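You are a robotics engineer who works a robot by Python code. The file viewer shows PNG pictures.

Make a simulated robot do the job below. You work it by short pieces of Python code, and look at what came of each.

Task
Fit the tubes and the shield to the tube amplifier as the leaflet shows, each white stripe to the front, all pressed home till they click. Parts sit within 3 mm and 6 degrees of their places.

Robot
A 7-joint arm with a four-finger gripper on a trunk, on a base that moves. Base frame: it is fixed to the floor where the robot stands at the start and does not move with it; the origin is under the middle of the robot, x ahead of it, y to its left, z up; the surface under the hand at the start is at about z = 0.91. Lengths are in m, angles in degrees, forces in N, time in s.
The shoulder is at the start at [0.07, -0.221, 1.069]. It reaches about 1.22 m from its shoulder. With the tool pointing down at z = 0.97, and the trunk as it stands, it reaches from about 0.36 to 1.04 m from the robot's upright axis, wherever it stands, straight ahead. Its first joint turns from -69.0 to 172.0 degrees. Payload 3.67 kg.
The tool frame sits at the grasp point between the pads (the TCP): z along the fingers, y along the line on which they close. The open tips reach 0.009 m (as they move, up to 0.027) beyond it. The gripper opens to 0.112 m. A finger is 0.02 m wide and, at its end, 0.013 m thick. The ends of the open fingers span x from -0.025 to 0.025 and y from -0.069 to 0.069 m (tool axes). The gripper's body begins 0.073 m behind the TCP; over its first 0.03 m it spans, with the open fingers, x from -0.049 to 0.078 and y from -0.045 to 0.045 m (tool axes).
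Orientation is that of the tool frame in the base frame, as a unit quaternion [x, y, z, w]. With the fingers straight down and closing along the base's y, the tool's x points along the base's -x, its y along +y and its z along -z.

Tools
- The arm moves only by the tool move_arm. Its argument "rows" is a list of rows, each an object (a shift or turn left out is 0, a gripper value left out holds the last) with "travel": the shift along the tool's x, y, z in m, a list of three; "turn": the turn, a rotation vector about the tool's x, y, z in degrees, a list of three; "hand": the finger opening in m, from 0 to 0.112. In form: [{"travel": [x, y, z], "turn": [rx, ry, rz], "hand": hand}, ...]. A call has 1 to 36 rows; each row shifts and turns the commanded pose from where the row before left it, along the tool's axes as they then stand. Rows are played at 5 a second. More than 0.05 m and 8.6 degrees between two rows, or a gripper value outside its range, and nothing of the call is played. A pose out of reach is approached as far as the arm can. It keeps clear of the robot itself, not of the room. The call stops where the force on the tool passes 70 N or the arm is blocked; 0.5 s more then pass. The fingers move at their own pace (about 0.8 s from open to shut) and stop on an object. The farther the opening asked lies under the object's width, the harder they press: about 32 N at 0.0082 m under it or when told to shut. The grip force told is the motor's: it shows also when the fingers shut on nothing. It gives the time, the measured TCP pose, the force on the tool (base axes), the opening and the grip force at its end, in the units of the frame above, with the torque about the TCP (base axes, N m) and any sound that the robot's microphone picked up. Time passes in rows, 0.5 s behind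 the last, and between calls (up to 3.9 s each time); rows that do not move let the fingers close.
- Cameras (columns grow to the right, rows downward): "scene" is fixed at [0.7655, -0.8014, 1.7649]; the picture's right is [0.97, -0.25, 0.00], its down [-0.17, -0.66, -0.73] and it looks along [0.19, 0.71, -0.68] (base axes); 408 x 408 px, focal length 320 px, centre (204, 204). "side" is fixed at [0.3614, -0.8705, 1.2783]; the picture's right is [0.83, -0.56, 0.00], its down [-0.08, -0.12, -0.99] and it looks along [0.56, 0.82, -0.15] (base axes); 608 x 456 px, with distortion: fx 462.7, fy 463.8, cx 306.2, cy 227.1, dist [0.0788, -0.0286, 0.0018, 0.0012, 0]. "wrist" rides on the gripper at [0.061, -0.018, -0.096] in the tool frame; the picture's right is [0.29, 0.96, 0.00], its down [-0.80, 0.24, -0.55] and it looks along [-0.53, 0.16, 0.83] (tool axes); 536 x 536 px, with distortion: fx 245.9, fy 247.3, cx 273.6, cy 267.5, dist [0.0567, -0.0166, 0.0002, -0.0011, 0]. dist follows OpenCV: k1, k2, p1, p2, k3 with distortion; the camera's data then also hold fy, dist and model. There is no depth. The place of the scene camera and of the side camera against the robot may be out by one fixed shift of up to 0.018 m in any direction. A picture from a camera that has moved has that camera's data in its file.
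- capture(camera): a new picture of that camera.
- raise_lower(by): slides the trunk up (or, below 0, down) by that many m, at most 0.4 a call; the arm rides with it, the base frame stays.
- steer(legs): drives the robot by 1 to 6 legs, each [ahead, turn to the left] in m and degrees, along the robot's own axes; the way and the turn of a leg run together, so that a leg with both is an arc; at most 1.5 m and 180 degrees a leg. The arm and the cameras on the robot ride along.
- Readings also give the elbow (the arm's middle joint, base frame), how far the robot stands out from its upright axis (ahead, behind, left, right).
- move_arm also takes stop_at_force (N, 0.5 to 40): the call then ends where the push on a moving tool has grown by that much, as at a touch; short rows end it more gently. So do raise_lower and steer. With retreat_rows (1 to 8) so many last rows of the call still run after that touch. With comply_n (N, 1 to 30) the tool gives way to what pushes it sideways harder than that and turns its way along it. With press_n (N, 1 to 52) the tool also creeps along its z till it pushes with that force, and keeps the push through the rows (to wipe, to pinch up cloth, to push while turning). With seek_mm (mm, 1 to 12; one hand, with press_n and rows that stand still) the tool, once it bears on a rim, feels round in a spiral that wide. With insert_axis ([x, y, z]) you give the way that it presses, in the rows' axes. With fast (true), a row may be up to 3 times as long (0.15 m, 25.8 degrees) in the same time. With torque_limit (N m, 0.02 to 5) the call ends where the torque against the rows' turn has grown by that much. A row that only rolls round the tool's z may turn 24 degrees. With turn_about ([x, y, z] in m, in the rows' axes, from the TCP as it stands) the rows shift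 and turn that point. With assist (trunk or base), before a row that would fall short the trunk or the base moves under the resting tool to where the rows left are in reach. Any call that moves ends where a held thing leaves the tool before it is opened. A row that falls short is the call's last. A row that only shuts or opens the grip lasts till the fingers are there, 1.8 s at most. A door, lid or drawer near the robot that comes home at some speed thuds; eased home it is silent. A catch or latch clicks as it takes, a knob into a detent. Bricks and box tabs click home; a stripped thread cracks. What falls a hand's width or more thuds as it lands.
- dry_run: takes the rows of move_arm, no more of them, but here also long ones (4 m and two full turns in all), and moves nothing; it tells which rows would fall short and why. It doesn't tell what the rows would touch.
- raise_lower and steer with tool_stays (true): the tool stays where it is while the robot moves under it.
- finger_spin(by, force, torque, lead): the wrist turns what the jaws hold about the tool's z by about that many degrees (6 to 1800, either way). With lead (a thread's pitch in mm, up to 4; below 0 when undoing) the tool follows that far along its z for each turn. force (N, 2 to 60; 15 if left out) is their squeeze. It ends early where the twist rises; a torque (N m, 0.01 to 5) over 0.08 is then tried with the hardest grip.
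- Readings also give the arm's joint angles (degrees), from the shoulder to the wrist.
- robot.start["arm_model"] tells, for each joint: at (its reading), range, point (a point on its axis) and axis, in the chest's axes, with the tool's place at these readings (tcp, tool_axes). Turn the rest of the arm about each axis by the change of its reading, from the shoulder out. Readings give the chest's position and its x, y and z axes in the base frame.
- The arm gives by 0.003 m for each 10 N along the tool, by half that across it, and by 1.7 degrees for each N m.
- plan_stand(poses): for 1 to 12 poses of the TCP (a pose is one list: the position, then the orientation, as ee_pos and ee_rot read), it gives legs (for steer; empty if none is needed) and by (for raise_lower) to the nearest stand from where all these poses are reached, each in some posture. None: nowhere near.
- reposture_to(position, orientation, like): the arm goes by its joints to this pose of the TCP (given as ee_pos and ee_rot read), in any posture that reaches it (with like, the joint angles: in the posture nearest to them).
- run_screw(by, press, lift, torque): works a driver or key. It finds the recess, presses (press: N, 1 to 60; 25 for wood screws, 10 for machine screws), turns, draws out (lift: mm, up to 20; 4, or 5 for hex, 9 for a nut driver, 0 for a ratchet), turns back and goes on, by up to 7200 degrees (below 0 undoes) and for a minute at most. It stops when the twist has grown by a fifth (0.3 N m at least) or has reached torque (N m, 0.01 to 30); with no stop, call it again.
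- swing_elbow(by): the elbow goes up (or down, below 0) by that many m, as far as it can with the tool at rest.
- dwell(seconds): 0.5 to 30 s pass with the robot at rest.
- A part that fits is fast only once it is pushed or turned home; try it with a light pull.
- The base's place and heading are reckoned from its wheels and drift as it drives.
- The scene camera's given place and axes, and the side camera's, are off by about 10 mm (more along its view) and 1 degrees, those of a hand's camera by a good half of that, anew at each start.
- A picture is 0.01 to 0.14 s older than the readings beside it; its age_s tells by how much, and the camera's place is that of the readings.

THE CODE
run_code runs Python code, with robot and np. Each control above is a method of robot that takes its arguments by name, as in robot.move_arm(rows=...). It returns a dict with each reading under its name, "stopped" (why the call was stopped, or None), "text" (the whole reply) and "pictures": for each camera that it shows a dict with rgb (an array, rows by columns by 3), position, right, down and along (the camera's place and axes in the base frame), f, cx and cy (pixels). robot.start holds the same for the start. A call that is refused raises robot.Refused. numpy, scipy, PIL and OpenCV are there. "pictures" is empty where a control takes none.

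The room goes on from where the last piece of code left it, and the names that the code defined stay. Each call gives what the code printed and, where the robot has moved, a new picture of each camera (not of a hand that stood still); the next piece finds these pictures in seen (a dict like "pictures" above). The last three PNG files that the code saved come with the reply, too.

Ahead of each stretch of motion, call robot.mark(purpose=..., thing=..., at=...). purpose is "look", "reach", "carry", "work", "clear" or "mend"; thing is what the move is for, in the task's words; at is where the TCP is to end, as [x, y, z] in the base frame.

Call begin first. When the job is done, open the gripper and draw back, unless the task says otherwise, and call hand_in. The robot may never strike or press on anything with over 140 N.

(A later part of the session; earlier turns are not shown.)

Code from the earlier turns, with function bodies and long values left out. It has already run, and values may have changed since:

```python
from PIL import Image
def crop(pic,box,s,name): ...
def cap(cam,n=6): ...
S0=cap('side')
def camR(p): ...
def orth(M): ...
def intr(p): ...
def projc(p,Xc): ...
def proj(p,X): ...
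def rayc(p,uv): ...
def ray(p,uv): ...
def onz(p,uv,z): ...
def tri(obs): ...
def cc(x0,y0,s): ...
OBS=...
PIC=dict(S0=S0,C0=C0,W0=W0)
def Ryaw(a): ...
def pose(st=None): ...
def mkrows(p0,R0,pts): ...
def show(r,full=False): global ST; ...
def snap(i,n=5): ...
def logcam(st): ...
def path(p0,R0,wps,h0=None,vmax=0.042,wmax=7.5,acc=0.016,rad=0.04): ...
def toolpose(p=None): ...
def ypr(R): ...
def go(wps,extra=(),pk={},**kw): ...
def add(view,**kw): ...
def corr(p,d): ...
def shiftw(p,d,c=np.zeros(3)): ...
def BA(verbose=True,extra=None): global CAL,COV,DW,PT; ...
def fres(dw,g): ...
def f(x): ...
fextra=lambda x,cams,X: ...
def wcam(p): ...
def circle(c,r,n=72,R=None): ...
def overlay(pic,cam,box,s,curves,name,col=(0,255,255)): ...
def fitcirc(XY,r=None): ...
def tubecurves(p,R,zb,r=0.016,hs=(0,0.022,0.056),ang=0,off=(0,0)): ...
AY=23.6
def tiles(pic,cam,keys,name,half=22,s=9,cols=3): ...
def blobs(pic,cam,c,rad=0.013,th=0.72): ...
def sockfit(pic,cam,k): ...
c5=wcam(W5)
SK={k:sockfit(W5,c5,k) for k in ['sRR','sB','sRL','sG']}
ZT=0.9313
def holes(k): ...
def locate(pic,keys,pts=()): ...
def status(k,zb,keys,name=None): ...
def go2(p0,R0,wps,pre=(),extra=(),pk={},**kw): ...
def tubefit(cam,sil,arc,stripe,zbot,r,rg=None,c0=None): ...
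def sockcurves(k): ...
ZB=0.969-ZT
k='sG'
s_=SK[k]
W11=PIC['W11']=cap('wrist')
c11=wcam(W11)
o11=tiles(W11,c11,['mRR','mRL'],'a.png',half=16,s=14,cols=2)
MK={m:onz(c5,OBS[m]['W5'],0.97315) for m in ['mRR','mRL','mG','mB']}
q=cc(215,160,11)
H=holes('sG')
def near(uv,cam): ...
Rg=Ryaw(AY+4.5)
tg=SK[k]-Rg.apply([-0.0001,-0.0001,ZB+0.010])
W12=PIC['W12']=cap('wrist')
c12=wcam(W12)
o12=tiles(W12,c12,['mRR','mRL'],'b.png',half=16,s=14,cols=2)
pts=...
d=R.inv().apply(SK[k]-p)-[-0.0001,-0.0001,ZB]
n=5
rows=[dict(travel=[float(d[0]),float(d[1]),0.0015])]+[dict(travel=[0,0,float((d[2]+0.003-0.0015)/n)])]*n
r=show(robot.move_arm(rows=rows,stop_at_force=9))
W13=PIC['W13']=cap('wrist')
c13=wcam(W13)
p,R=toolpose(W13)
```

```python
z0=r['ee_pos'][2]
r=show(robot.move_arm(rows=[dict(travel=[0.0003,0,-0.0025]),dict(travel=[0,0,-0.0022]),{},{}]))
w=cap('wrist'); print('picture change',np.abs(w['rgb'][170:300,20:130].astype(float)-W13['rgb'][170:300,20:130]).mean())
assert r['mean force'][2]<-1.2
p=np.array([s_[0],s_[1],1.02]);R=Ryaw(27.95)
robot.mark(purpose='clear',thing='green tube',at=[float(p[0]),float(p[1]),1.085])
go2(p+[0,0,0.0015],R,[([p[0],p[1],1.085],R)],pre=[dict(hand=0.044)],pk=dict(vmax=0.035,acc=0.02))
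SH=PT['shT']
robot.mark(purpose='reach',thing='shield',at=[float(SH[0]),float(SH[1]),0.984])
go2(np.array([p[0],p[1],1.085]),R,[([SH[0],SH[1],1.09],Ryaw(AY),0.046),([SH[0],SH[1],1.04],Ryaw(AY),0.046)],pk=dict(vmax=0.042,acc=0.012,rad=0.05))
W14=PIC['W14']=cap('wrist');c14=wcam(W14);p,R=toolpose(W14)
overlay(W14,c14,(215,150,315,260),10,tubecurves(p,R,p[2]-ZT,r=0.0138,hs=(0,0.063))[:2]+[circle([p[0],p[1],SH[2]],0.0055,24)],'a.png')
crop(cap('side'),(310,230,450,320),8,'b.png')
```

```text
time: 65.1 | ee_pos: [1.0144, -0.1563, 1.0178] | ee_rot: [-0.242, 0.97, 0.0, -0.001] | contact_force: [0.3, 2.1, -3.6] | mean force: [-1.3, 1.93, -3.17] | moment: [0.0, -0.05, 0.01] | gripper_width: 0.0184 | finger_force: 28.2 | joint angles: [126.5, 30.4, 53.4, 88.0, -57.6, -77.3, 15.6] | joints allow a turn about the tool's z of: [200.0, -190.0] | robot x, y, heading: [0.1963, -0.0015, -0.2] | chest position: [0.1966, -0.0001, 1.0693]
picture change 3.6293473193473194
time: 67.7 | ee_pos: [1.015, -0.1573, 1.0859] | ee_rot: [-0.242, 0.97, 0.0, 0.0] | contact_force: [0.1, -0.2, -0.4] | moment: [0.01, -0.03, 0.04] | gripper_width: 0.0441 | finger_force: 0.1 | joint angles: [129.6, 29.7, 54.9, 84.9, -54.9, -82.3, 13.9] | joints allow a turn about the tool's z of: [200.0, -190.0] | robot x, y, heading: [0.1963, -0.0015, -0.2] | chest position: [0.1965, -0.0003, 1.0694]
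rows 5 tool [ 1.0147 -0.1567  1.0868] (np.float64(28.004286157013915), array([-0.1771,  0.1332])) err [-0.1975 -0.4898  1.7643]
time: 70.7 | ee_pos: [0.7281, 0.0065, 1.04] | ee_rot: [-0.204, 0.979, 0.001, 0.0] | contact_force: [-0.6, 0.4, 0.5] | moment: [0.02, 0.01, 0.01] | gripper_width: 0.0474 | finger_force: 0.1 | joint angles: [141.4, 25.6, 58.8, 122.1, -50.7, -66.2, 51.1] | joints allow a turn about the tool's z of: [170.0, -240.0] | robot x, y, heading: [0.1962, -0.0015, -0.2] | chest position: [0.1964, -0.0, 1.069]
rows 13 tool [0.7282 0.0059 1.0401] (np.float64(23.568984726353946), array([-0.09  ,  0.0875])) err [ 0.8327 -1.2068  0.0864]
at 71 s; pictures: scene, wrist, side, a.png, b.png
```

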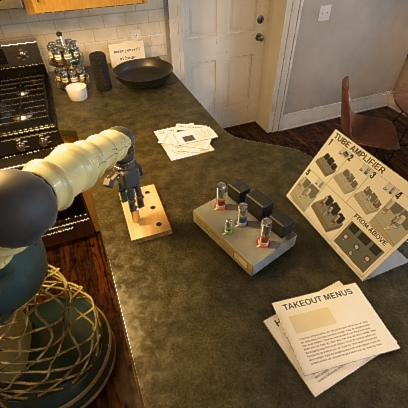

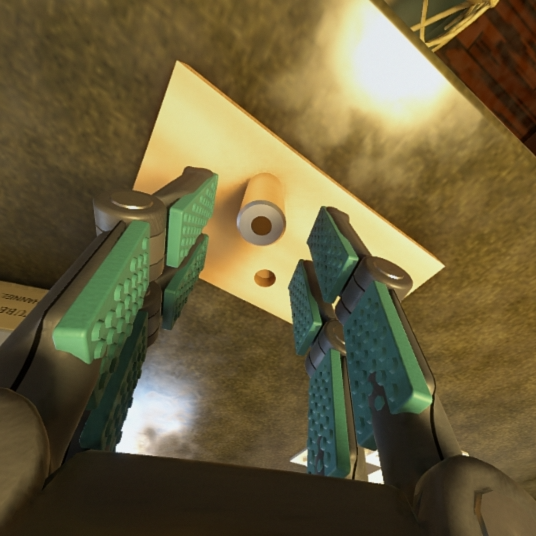

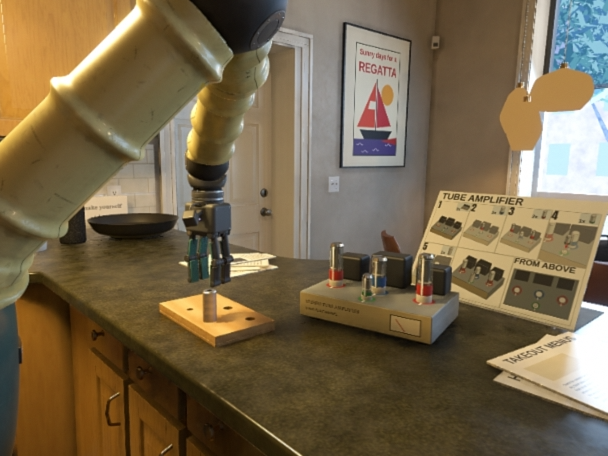

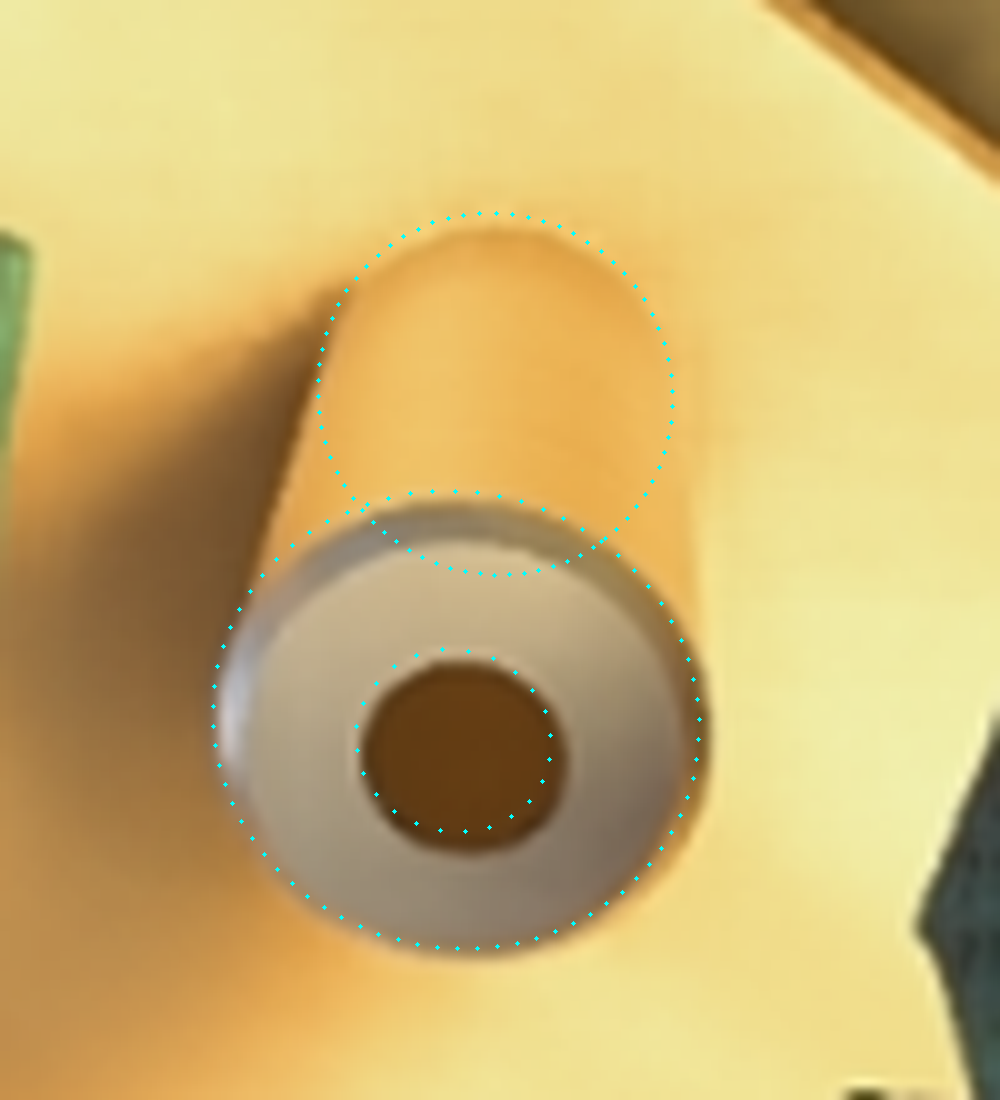

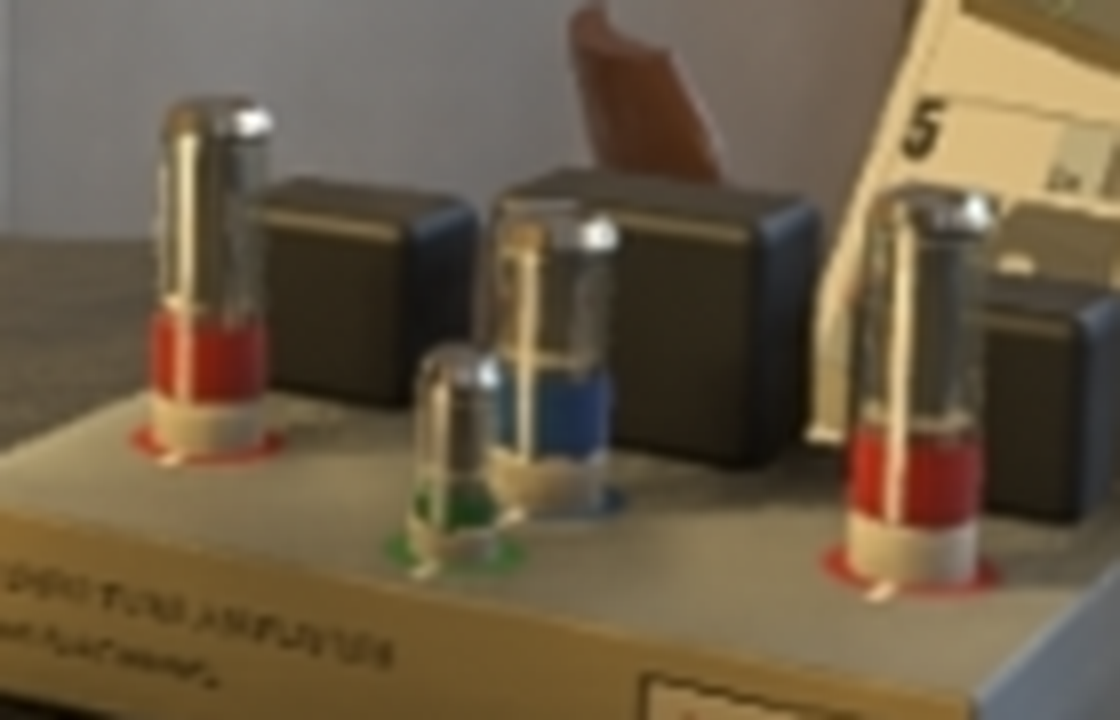

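```python
tg=p+R.apply([-0.0007,0.0005,0]);tg[2]=0.980
go2(p,R,[(tg,Ryaw(AY))],pk=dict(vmax=0.03,acc=0.01),extra=[{},dict(hand=0.017)])
W15=cap('wrist');c15=wcam(W15);p,R=toolpose(W15)
def shcurves(p,R,zb,off=(0,0)): return tubecurves(p,R,zb,r=0.0139,hs=(0,0.0628),off=off)[:2]+[circle(p+R.apply([off[0],off[1],zb-0.0644]),0.006,24,R)]
overlay(W15,c15,(200,185,315,330),7,shcurves(p,R,p[2]-ZT),'a.png')
```

```text
time: 72.7 | ee_pos: [0.7284, 0.0077, 0.9805] | ee_rot: [-0.205, 0.979, 0.001, 0.0] | contact_force: [-0.5, -0.1, 0.4] | mean force: [-0.15, -0.05, 0.26] | moment: [0.03, 0.03, 0.02] | gripper_width: 0.0261 | finger_force: 26.4 | joint angles: [138.1, 23.9, 55.7, 124.3, -55.7, -60.7, 53.9] | joints allow a turn about the tool's z of: [180.0, -240.0] | robot x, y, heading: [0.1963, -0.0015, -0.2] | chest position: [0.1965, -0.0001, 1.0696]
rows 7 tool [0.7293 0.0071 0.9804] (np.float64(23.61907815128387), array([-0.2083,  0.2038])) err [0.7238 0.4996 0.3704]
at 73 s; pictures: scene, wrist, side, a.png
```

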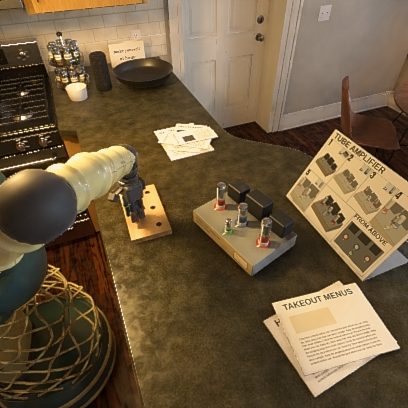

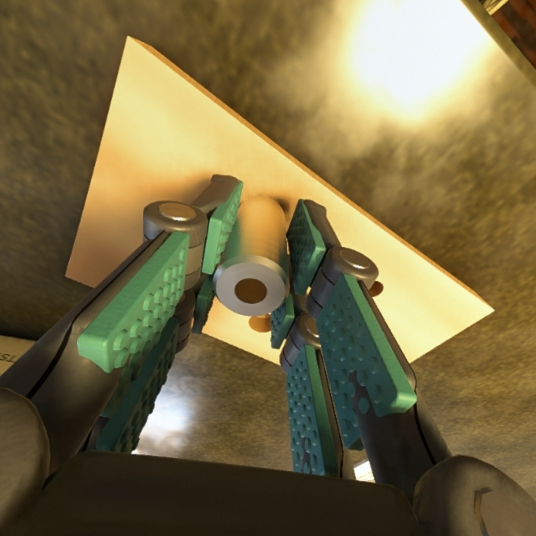

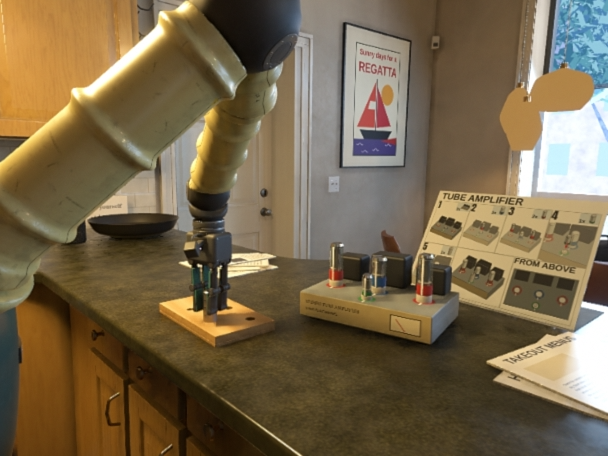

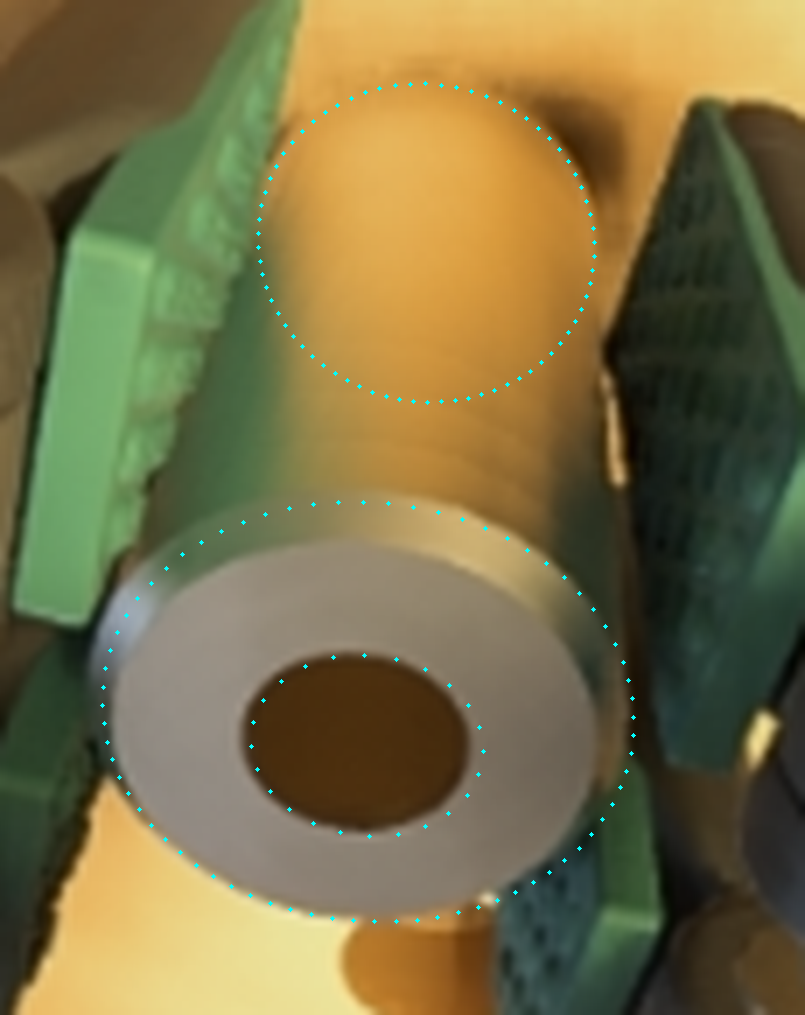

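```python
ZB=0.9803-ZT; ZC=0.9731
p=np.array([0.7287,0.0073,0.9803]);R=Ryaw(AY)
robot.mark(purpose='carry',thing='shield',at=[float(s_[0]),float(s_[1]),float(ZC+ZB)])
go2(p,R,[([p[0],p[1],1.125],R),([s_[0],s_[1],1.135],R),([s_[0],s_[1],1.04+ZB],R)],pk=dict(vmax=0.04,acc=0.007,rad=0.05),extra=[{}])
W16=PIC['W16']=cap('wrist');c16=wcam(W16);p,R=toolpose(W16)
overlay(W16,c16,(205,120,325,330),6,shcurves(p,R,ZB)+sockcurves('sG')[1:]+[circle(SK['sG']+[0,0,0.04],0.0102)],'a.png')
o16=tiles(W16,c16,['mRR','mG','mRL'],'b.png',half=16,s=12,cols=3)
S16=cap('side');overlay(S16,CAL['S0'],(335,230,405,310),12,[c[::4] for c in shcurves(p,R,ZB)[:2]+[circle(SK['sG']+[0,0,0.04],0.0102)]],'c.png')
```

```text
time: 76.6 | ee_pos: [1.0139, -0.1557, 1.0881] | ee_rot: [-0.204, 0.979, 0.001, -0.001] | contact_force: [-0.7, 0.2, -1.3] | moment: [0.01, 0.01, 0.03] | gripper_width: 0.0261 | finger_force: 26.2 | joint angles: [130.1, 29.5, 54.5, 84.8, -54.5, -82.3, 18.2] | joints allow a turn about the tool's z of: [200.0, -200.0] | robot x, y, heading: [0.1963, -0.0015, -0.2] | chest position: [0.1965, -0.0001, 1.0694]
rows 19 tool [ 1.0132 -0.1565  1.0891] (np.float64(23.544082924265233), array([-0.1436,  0.1115])) err [-1.6948 -0.2994  0.0581]
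mRR [200. 201.]
mG [587. 197.]
mRL [967. 199.]
at 77 s; pictures: scene, wrist, side, a.png, b.png, c.png
```

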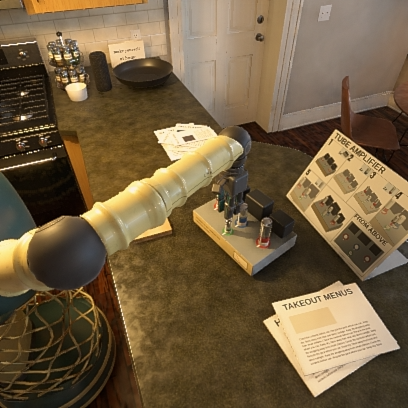

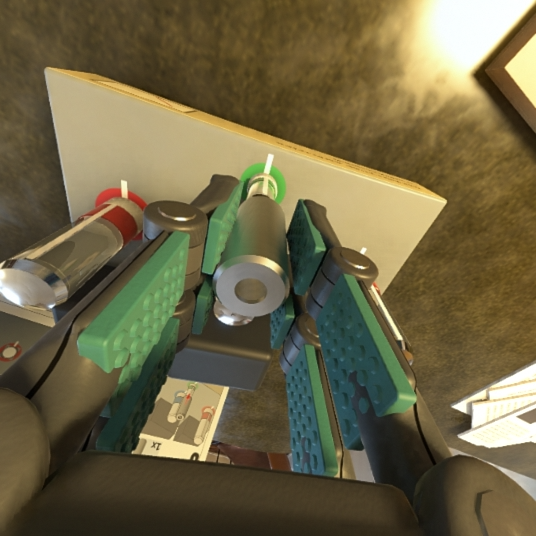

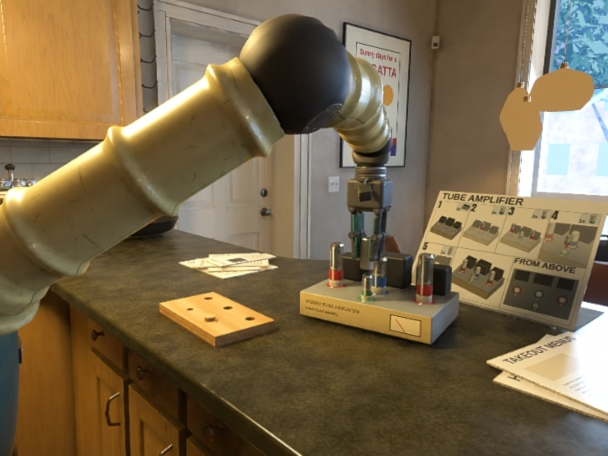

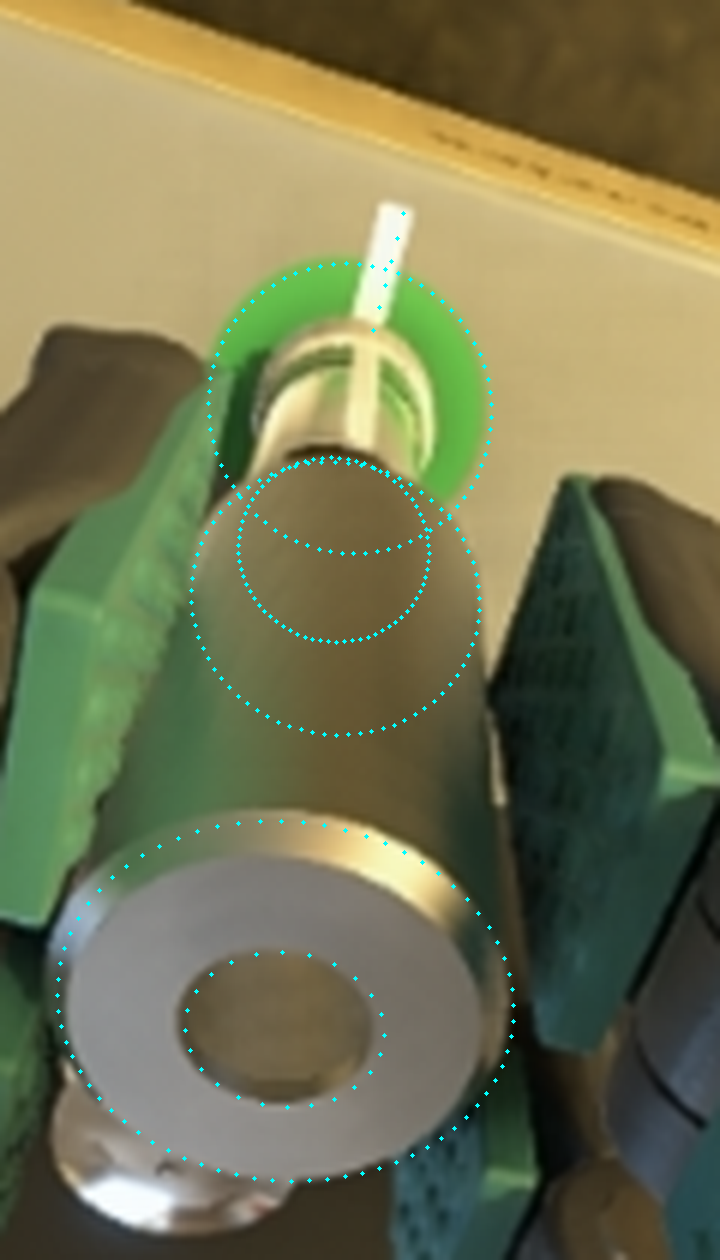

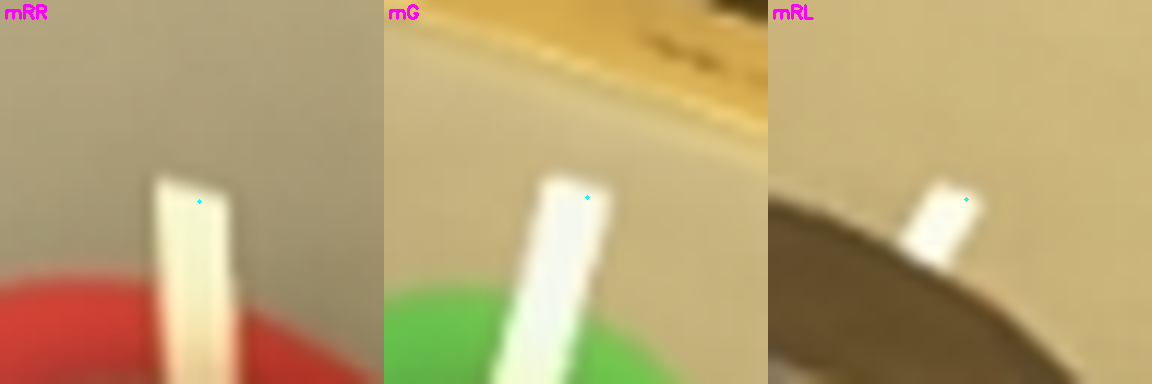

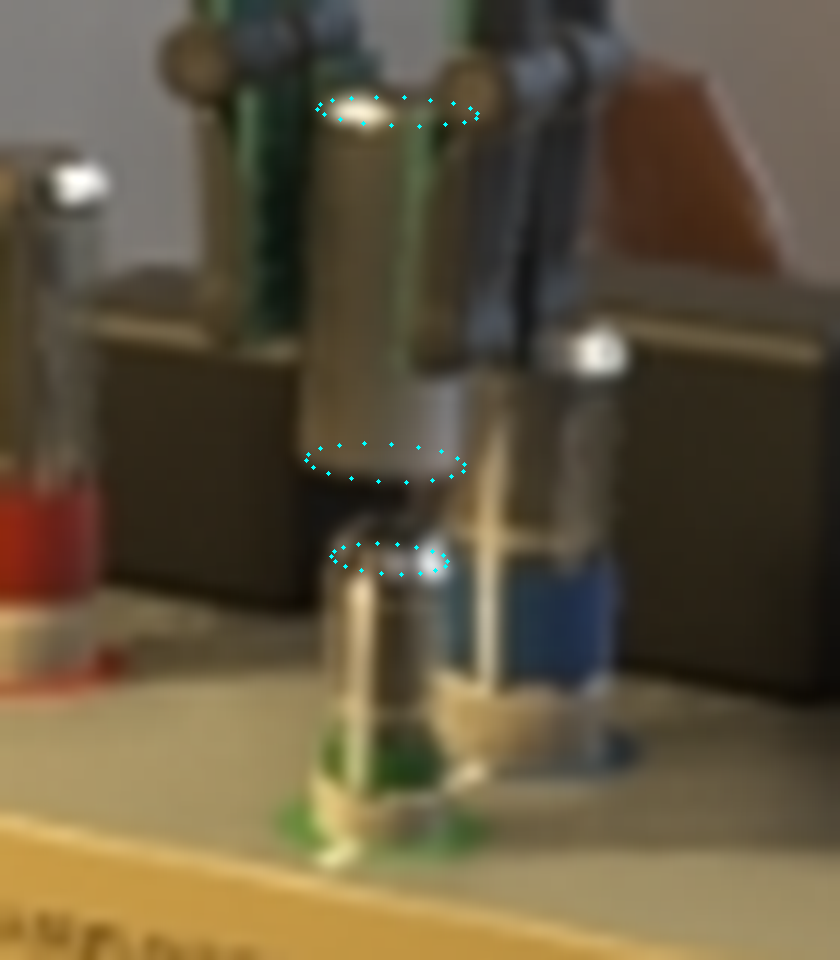

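```python
pts=[(MK['mG'],o16['mG'](579,180)),(MK['mRR'],o16['mRR'](192,184)),(MK['mRL'],o16['mRL'](962,187))]
cam,p,R=locate(W16,[],pts)
off=np.array([0.0,-0.0001,ZB])
print('bottom-socket',(p+R.apply(off)-SK['sG'])*1000)
Rg=Ryaw(AY); b=SK['sG']-Rg.apply(off)
assert np.abs((b-p)[:2]).max()<0.003
robot.mark(purpose='work',thing='shield',at=[float(s_[0]),float(s_[1]),float(ZC+ZB)])
zs=np.linspace(p[2]-0.004,b[2]+0.005,11)
r=show(robot.move_arm(rows=mkrows(p,R,[([b[0],b[1],z],Rg) for z in zs]),stop_at_force=5))
W17=PIC['W17']=cap('wrist');c17=wcam(W17);p,R=toolpose(W17);print(p,ypr(R))
overlay(W17,c17,(205,140,325,330),6,shcurves(p,R,ZB)+sockcurves('sG'),'a.png')
o17=tiles(W17,c17,['mRR','mG','mRL'],'b.png',half=16,s=12,cols=3)
crop(cap('side'),(335,245,405,315),12,'c.png')
```

```text
locate n 3 rms 0.063 tool [ 1.0135 -0.1554  1.0895] (np.float64(23.54699492351918), array([-0.1226,  0.118 ])) shift [0.2913 1.0716 0.4562]
bottom-socket [-1.4684  0.7814 58.1461]
time: 79.3 | ee_pos: [1.0147, -0.156, 1.037] | ee_rot: [-0.203, 0.979, -0.001, 0.003] | contact_force: [0.1, 0.3, 0.3] | moment: [-0.01, 0.0, 0.01] | gripper_width: 0.0261 | finger_force: 26.2 | joint angles: [128.0, 29.9, 52.9, 87.4, -56.6, -77.8, 19.4] | joints allow a turn about the tool's z of: [200.0, -200.0] | robot x, y, heading: [0.1963, -0.0015, -0.2] | chest position: [0.1964, -0.0002, 1.0691]
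[ 1.0161 -0.1565  1.0366] (np.float64(23.52952669272832), array([0.2573, 0.022 ]))
mRR [197. 200.]
mG [579. 201.]
mRL [967. 201.]
at 79 s; pictures: scene, wrist, side, a.png, b.png, c.png
```

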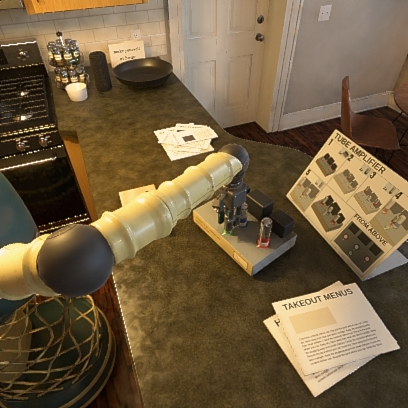

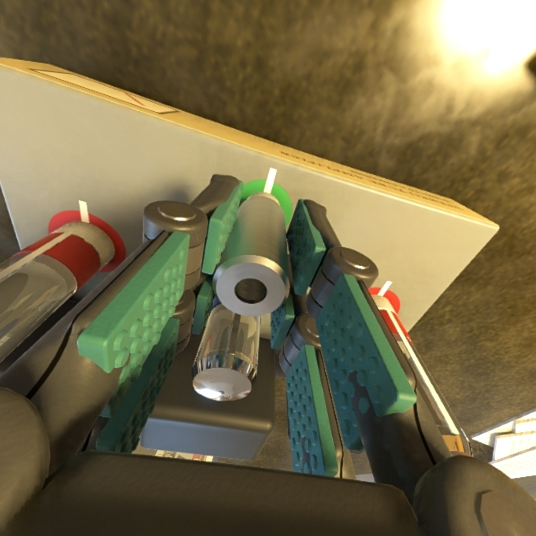

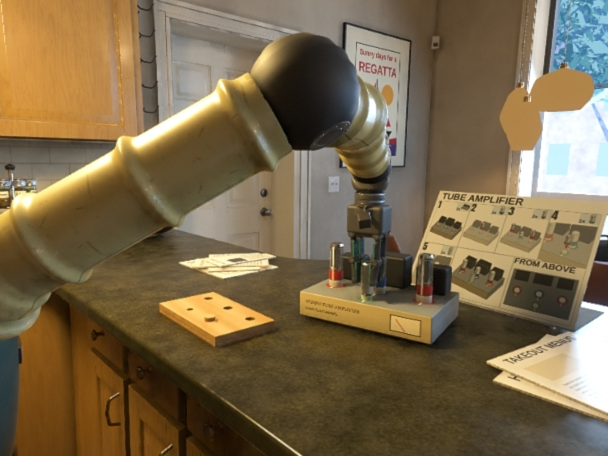

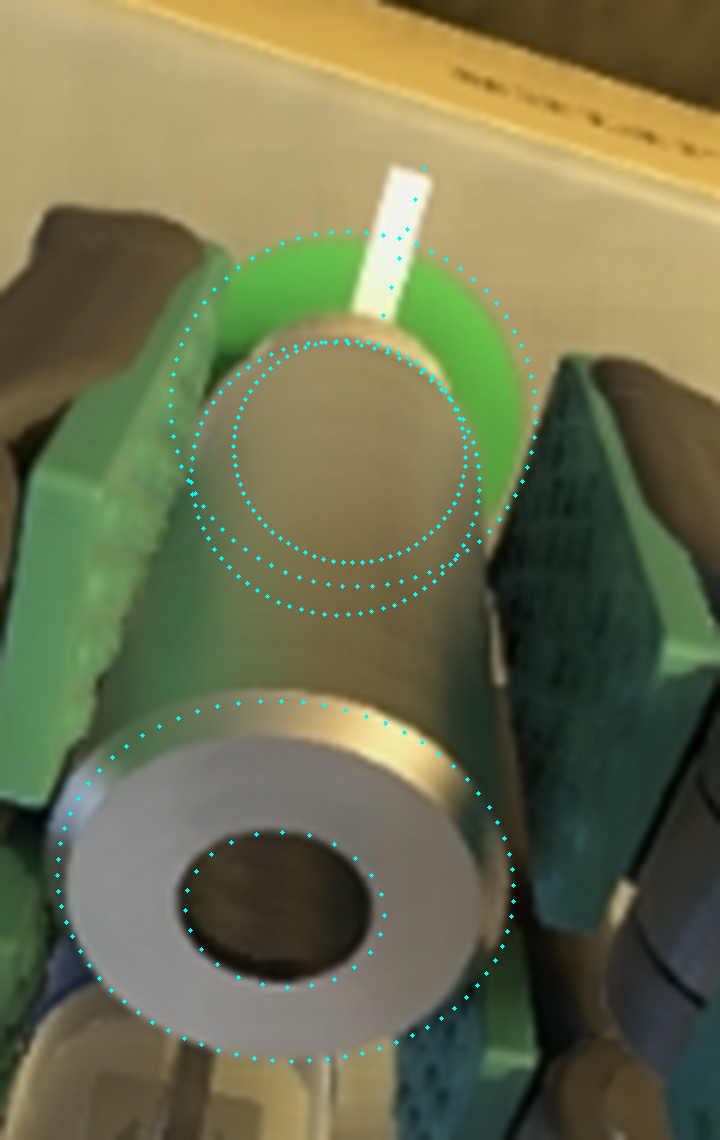

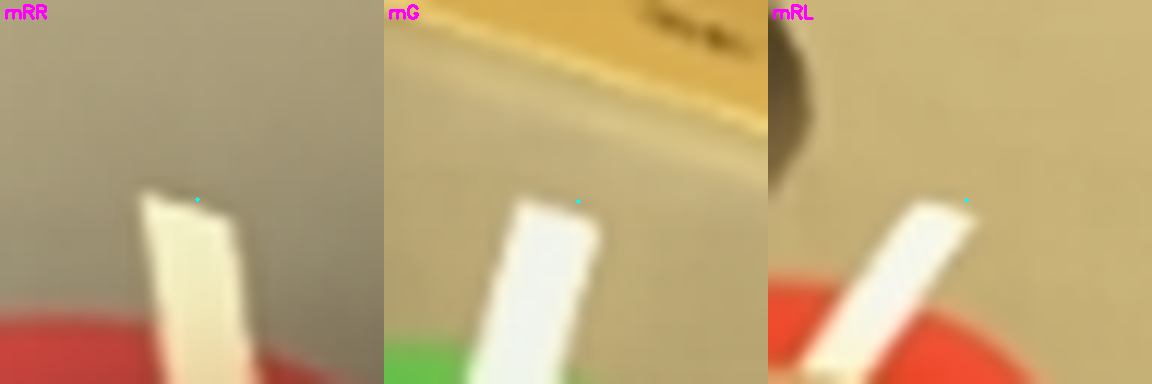

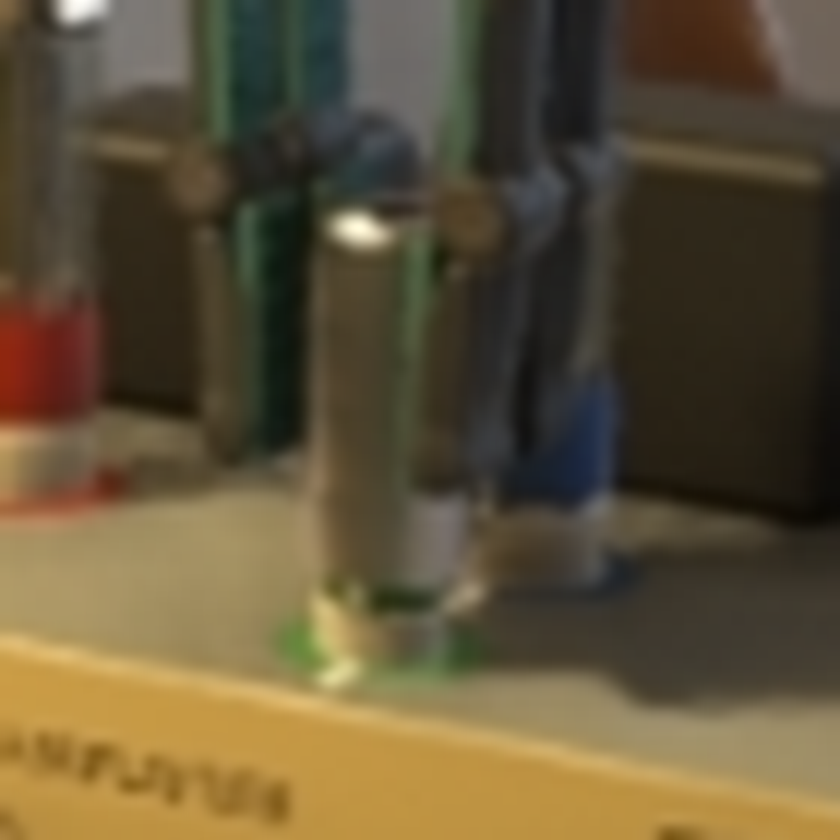

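```python
pts=[(MK['mG'],o17['mG'](562,207)),(MK['mRR'],o17['mRR'](187,203)),(MK['mRL'],o17['mRL'](951,206))]
cam,p,R=locate(W17,[],pts)
e=p+R.apply(off)-SK['sG'];print('bottom-socket',e*1000)
assert np.abs(e[:2]).max()<0.0015
zs=np.linspace(p[2]-0.002,ZC+ZB-0.003,7)
r=show(robot.move_arm(rows=mkrows(p,R,[([p[0]-e[0],p[1]-e[1],z],R) for z in zs]),stop_at_force=10))
W18=PIC['W18']=cap('wrist');c18=wcam(W18);p,R=toolpose(W18);print(p,ypr(R),p[2]-ZB-ZC)
overlay(W18,c18,(205,140,325,330),6,shcurves(p,R,ZB)+sockcurves('sG')[1:],'a.png')
o18=tiles(W18,c18,['mRR','mG','mRL'],'b.png',half=16,s=12,cols=3)
crop(cap('side'),(335,245,405,315),12,'c.png')
```

```text
locate n 3 rms 0.093 tool [ 1.0153 -0.1559  1.0368] (np.float64(23.55009636047205), array([ 0.2528, -0.0014])) shift [-0.8084  0.6018  0.1709]
bottom-socket [0.636  0.1466 5.4395]
time: 81.0 | ee_pos: [1.0137, -0.1571, 1.0219] | ee_rot: [-0.204, 0.979, -0.001, 0.004] | contact_force: [-2.9, 2.4, 6.1] | moment: [-0.01, 0.04, -0.01] | gripper_width: 0.0261 | finger_force: 26.3 | joint angles: [127.1, 30.2, 52.8, 88.1, -57.5, -76.8, 19.9] | joints allow a turn about the tool's z of: [200.0, -200.0] | robot x, y, heading: [0.1962, -0.0015, -0.2] | chest position: [0.1959, 0.0011, 1.067] | heard: snap
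[ 1.0142 -0.1565  1.0221] (np.float64(23.568140839814948), array([0.3849, 0.021 ])) 4.517531699999022e-05
mRR [198. 198.]
mG [587. 192.]
mRL [966. 193.]
at 81 s; pictures: scene, wrist, side, a.png, b.png, c.png
```

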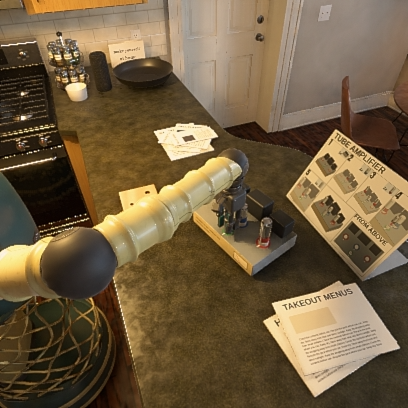

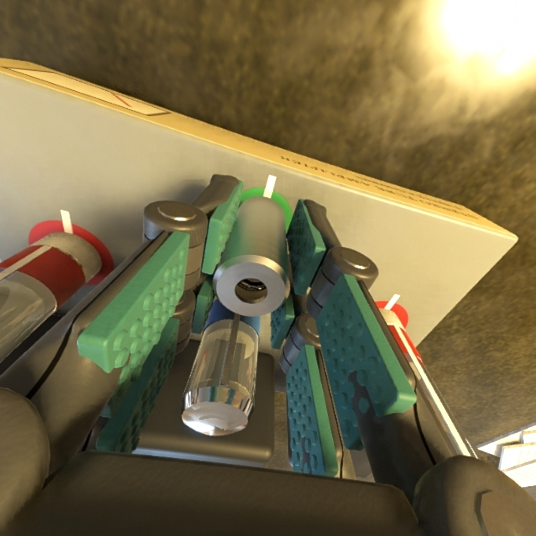

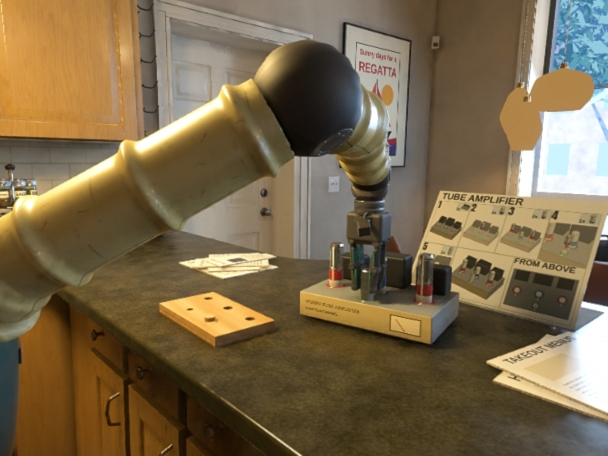

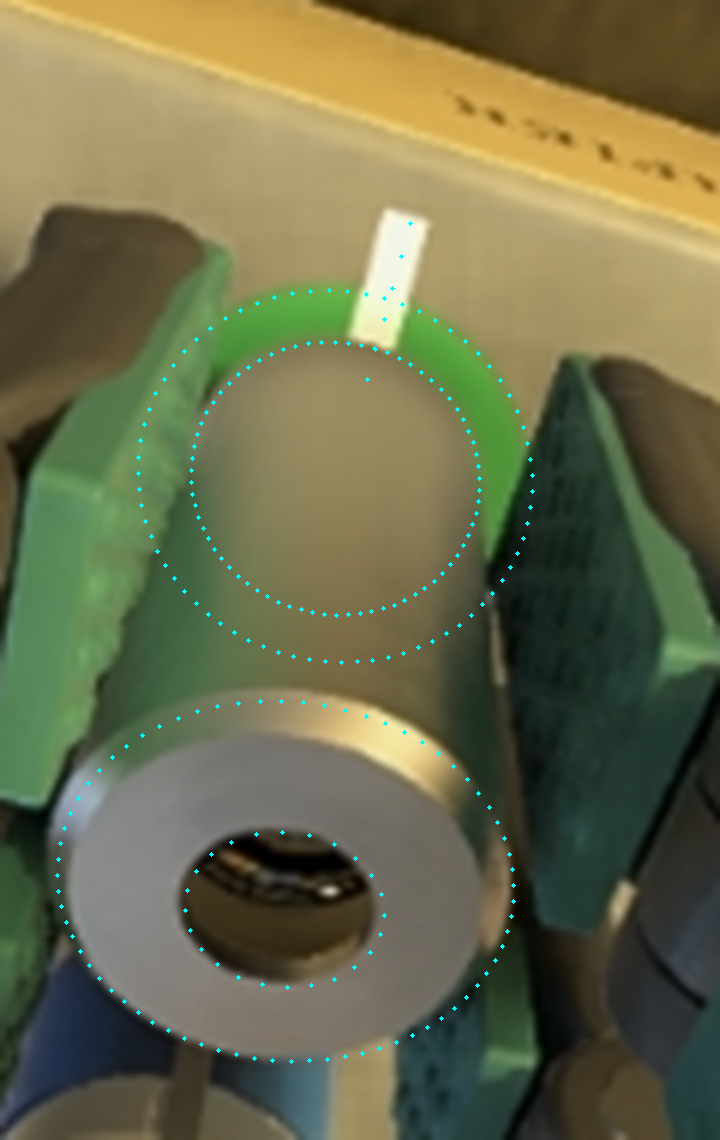

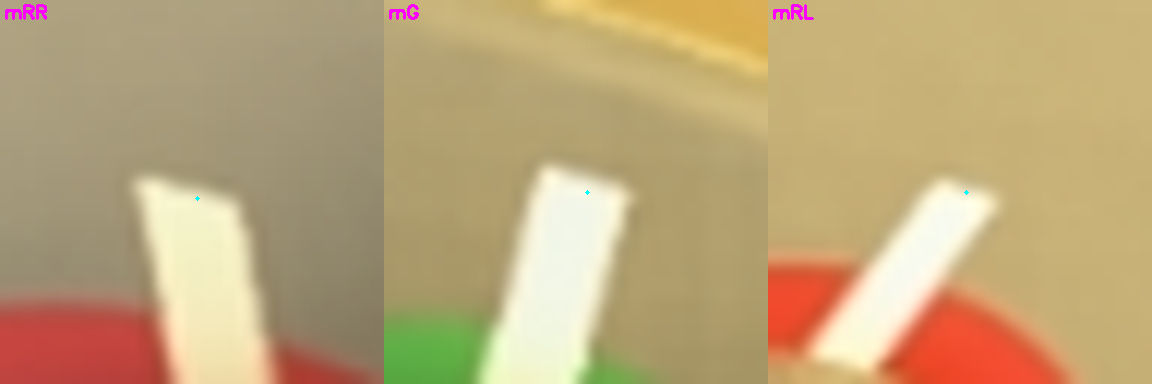

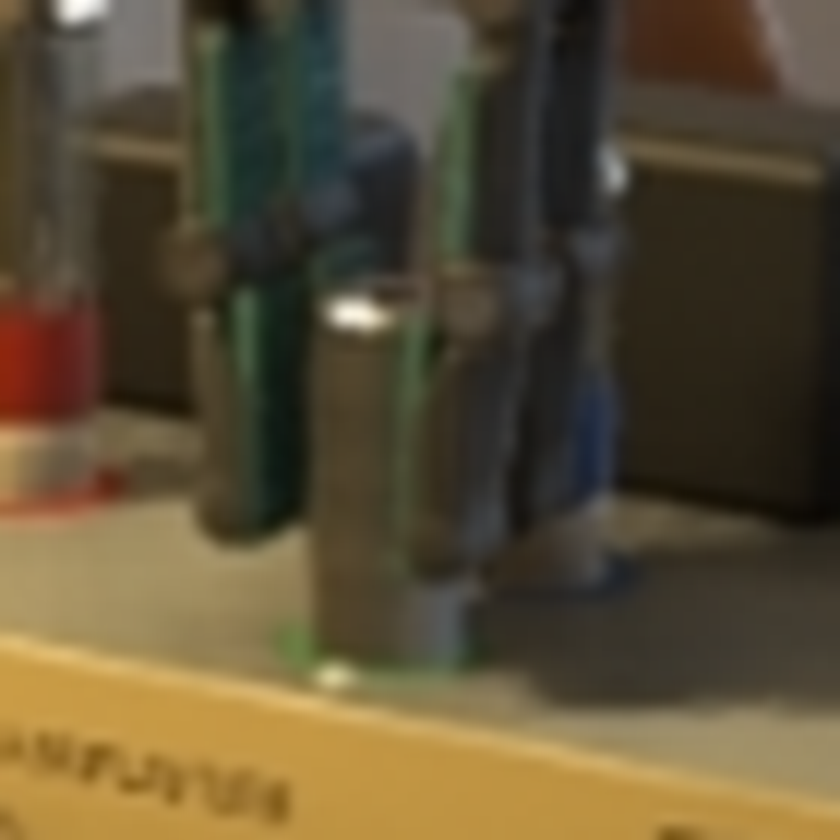

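```python
r=show(robot.move_arm(rows=[dict(travel=[0.0002,0.0003,-0.0025]),dict(travel=[0,0,-0.0023]),{},{}]))
assert r['mean force'][2]<-1.2 and r['ee_pos'][2]<1.0235
robot.mark(purpose='clear',thing='shield',at=[0.92,-0.197,1.17])
go2(p+[0,0,0.0015],R,[([p[0],p[1],1.125],R),([0.92,-0.197,1.17],R,0.08)],pre=[dict(hand=0.048)],pk=dict(vmax=0.035,acc=0.012,rad=0.035)) if False else None
go2(p+[0,0,0.0015],R,[([p[0],p[1],1.125],R,0.048),([0.92,-0.197,1.17],R,0.1)],pre=[dict(hand=0.048)],pk=dict(vmax=0.035,acc=0.012,rad=0.035))
snap(19)
crop(PIC['W19'],(170,170,420,370),5,'a.png')
crop(PIC['S19'],(290,225,470,355),7,'b.png')
d=np.abs(PIC['S19']['rgb'].astype(float)-S0['rgb']).mean(2); Image.fromarray(np.clip(d*4,0,255).astype(np.uint8)).resize((1216,912)).save('c.png')
```

```text
time: 81.9 | ee_pos: [1.0137, -0.1571, 1.0219] | ee_rot: [-0.203, 0.979, 0.0, 0.003] | contact_force: [-1.9, 2.8, -2.2] | mean force: [-1.43, 2.32, -2.63] | moment: [0.01, -0.01, -0.04] | gripper_width: 0.0261 | finger_force: 26.1 | joint angles: [127.2, 30.2, 52.7, 88.1, -57.4, -76.8, 19.9] | joints allow a turn about the tool's z of: [200.0, -200.0] | robot x, y, heading: [0.1963, -0.0015, -0.2] | chest position: [0.1961, 0.0002, 1.0683]
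time: 84.9 | ee_pos: [0.9203, -0.1975, 1.1692] | ee_rot: [-0.204, 0.979, 0.001, 0.003] | contact_force: [0.2, 0.4, 0.6] | moment: [0.03, 0.0, 0.03] | gripper_width: 0.0999 | finger_force: 0.1 | joint angles: [140.7, 37.1, 54.5, 95.0, -52.0, -87.4, 20.7] | joints allow a turn about the tool's z of: [210.0, -200.0] | robot x, y, heading: [0.1963, -0.0015, -0.2] | chest position: [0.1957, 0.0, 1.0678]
rows 10 tool [ 0.9217 -0.1965  1.1707] (np.float64(23.593768970569414), array([0.1656, 0.2043])) err [1.6769 0.5165 0.6888]
at 85 s; pictures: scene, wrist, side, a.png, b.png, c.png
```

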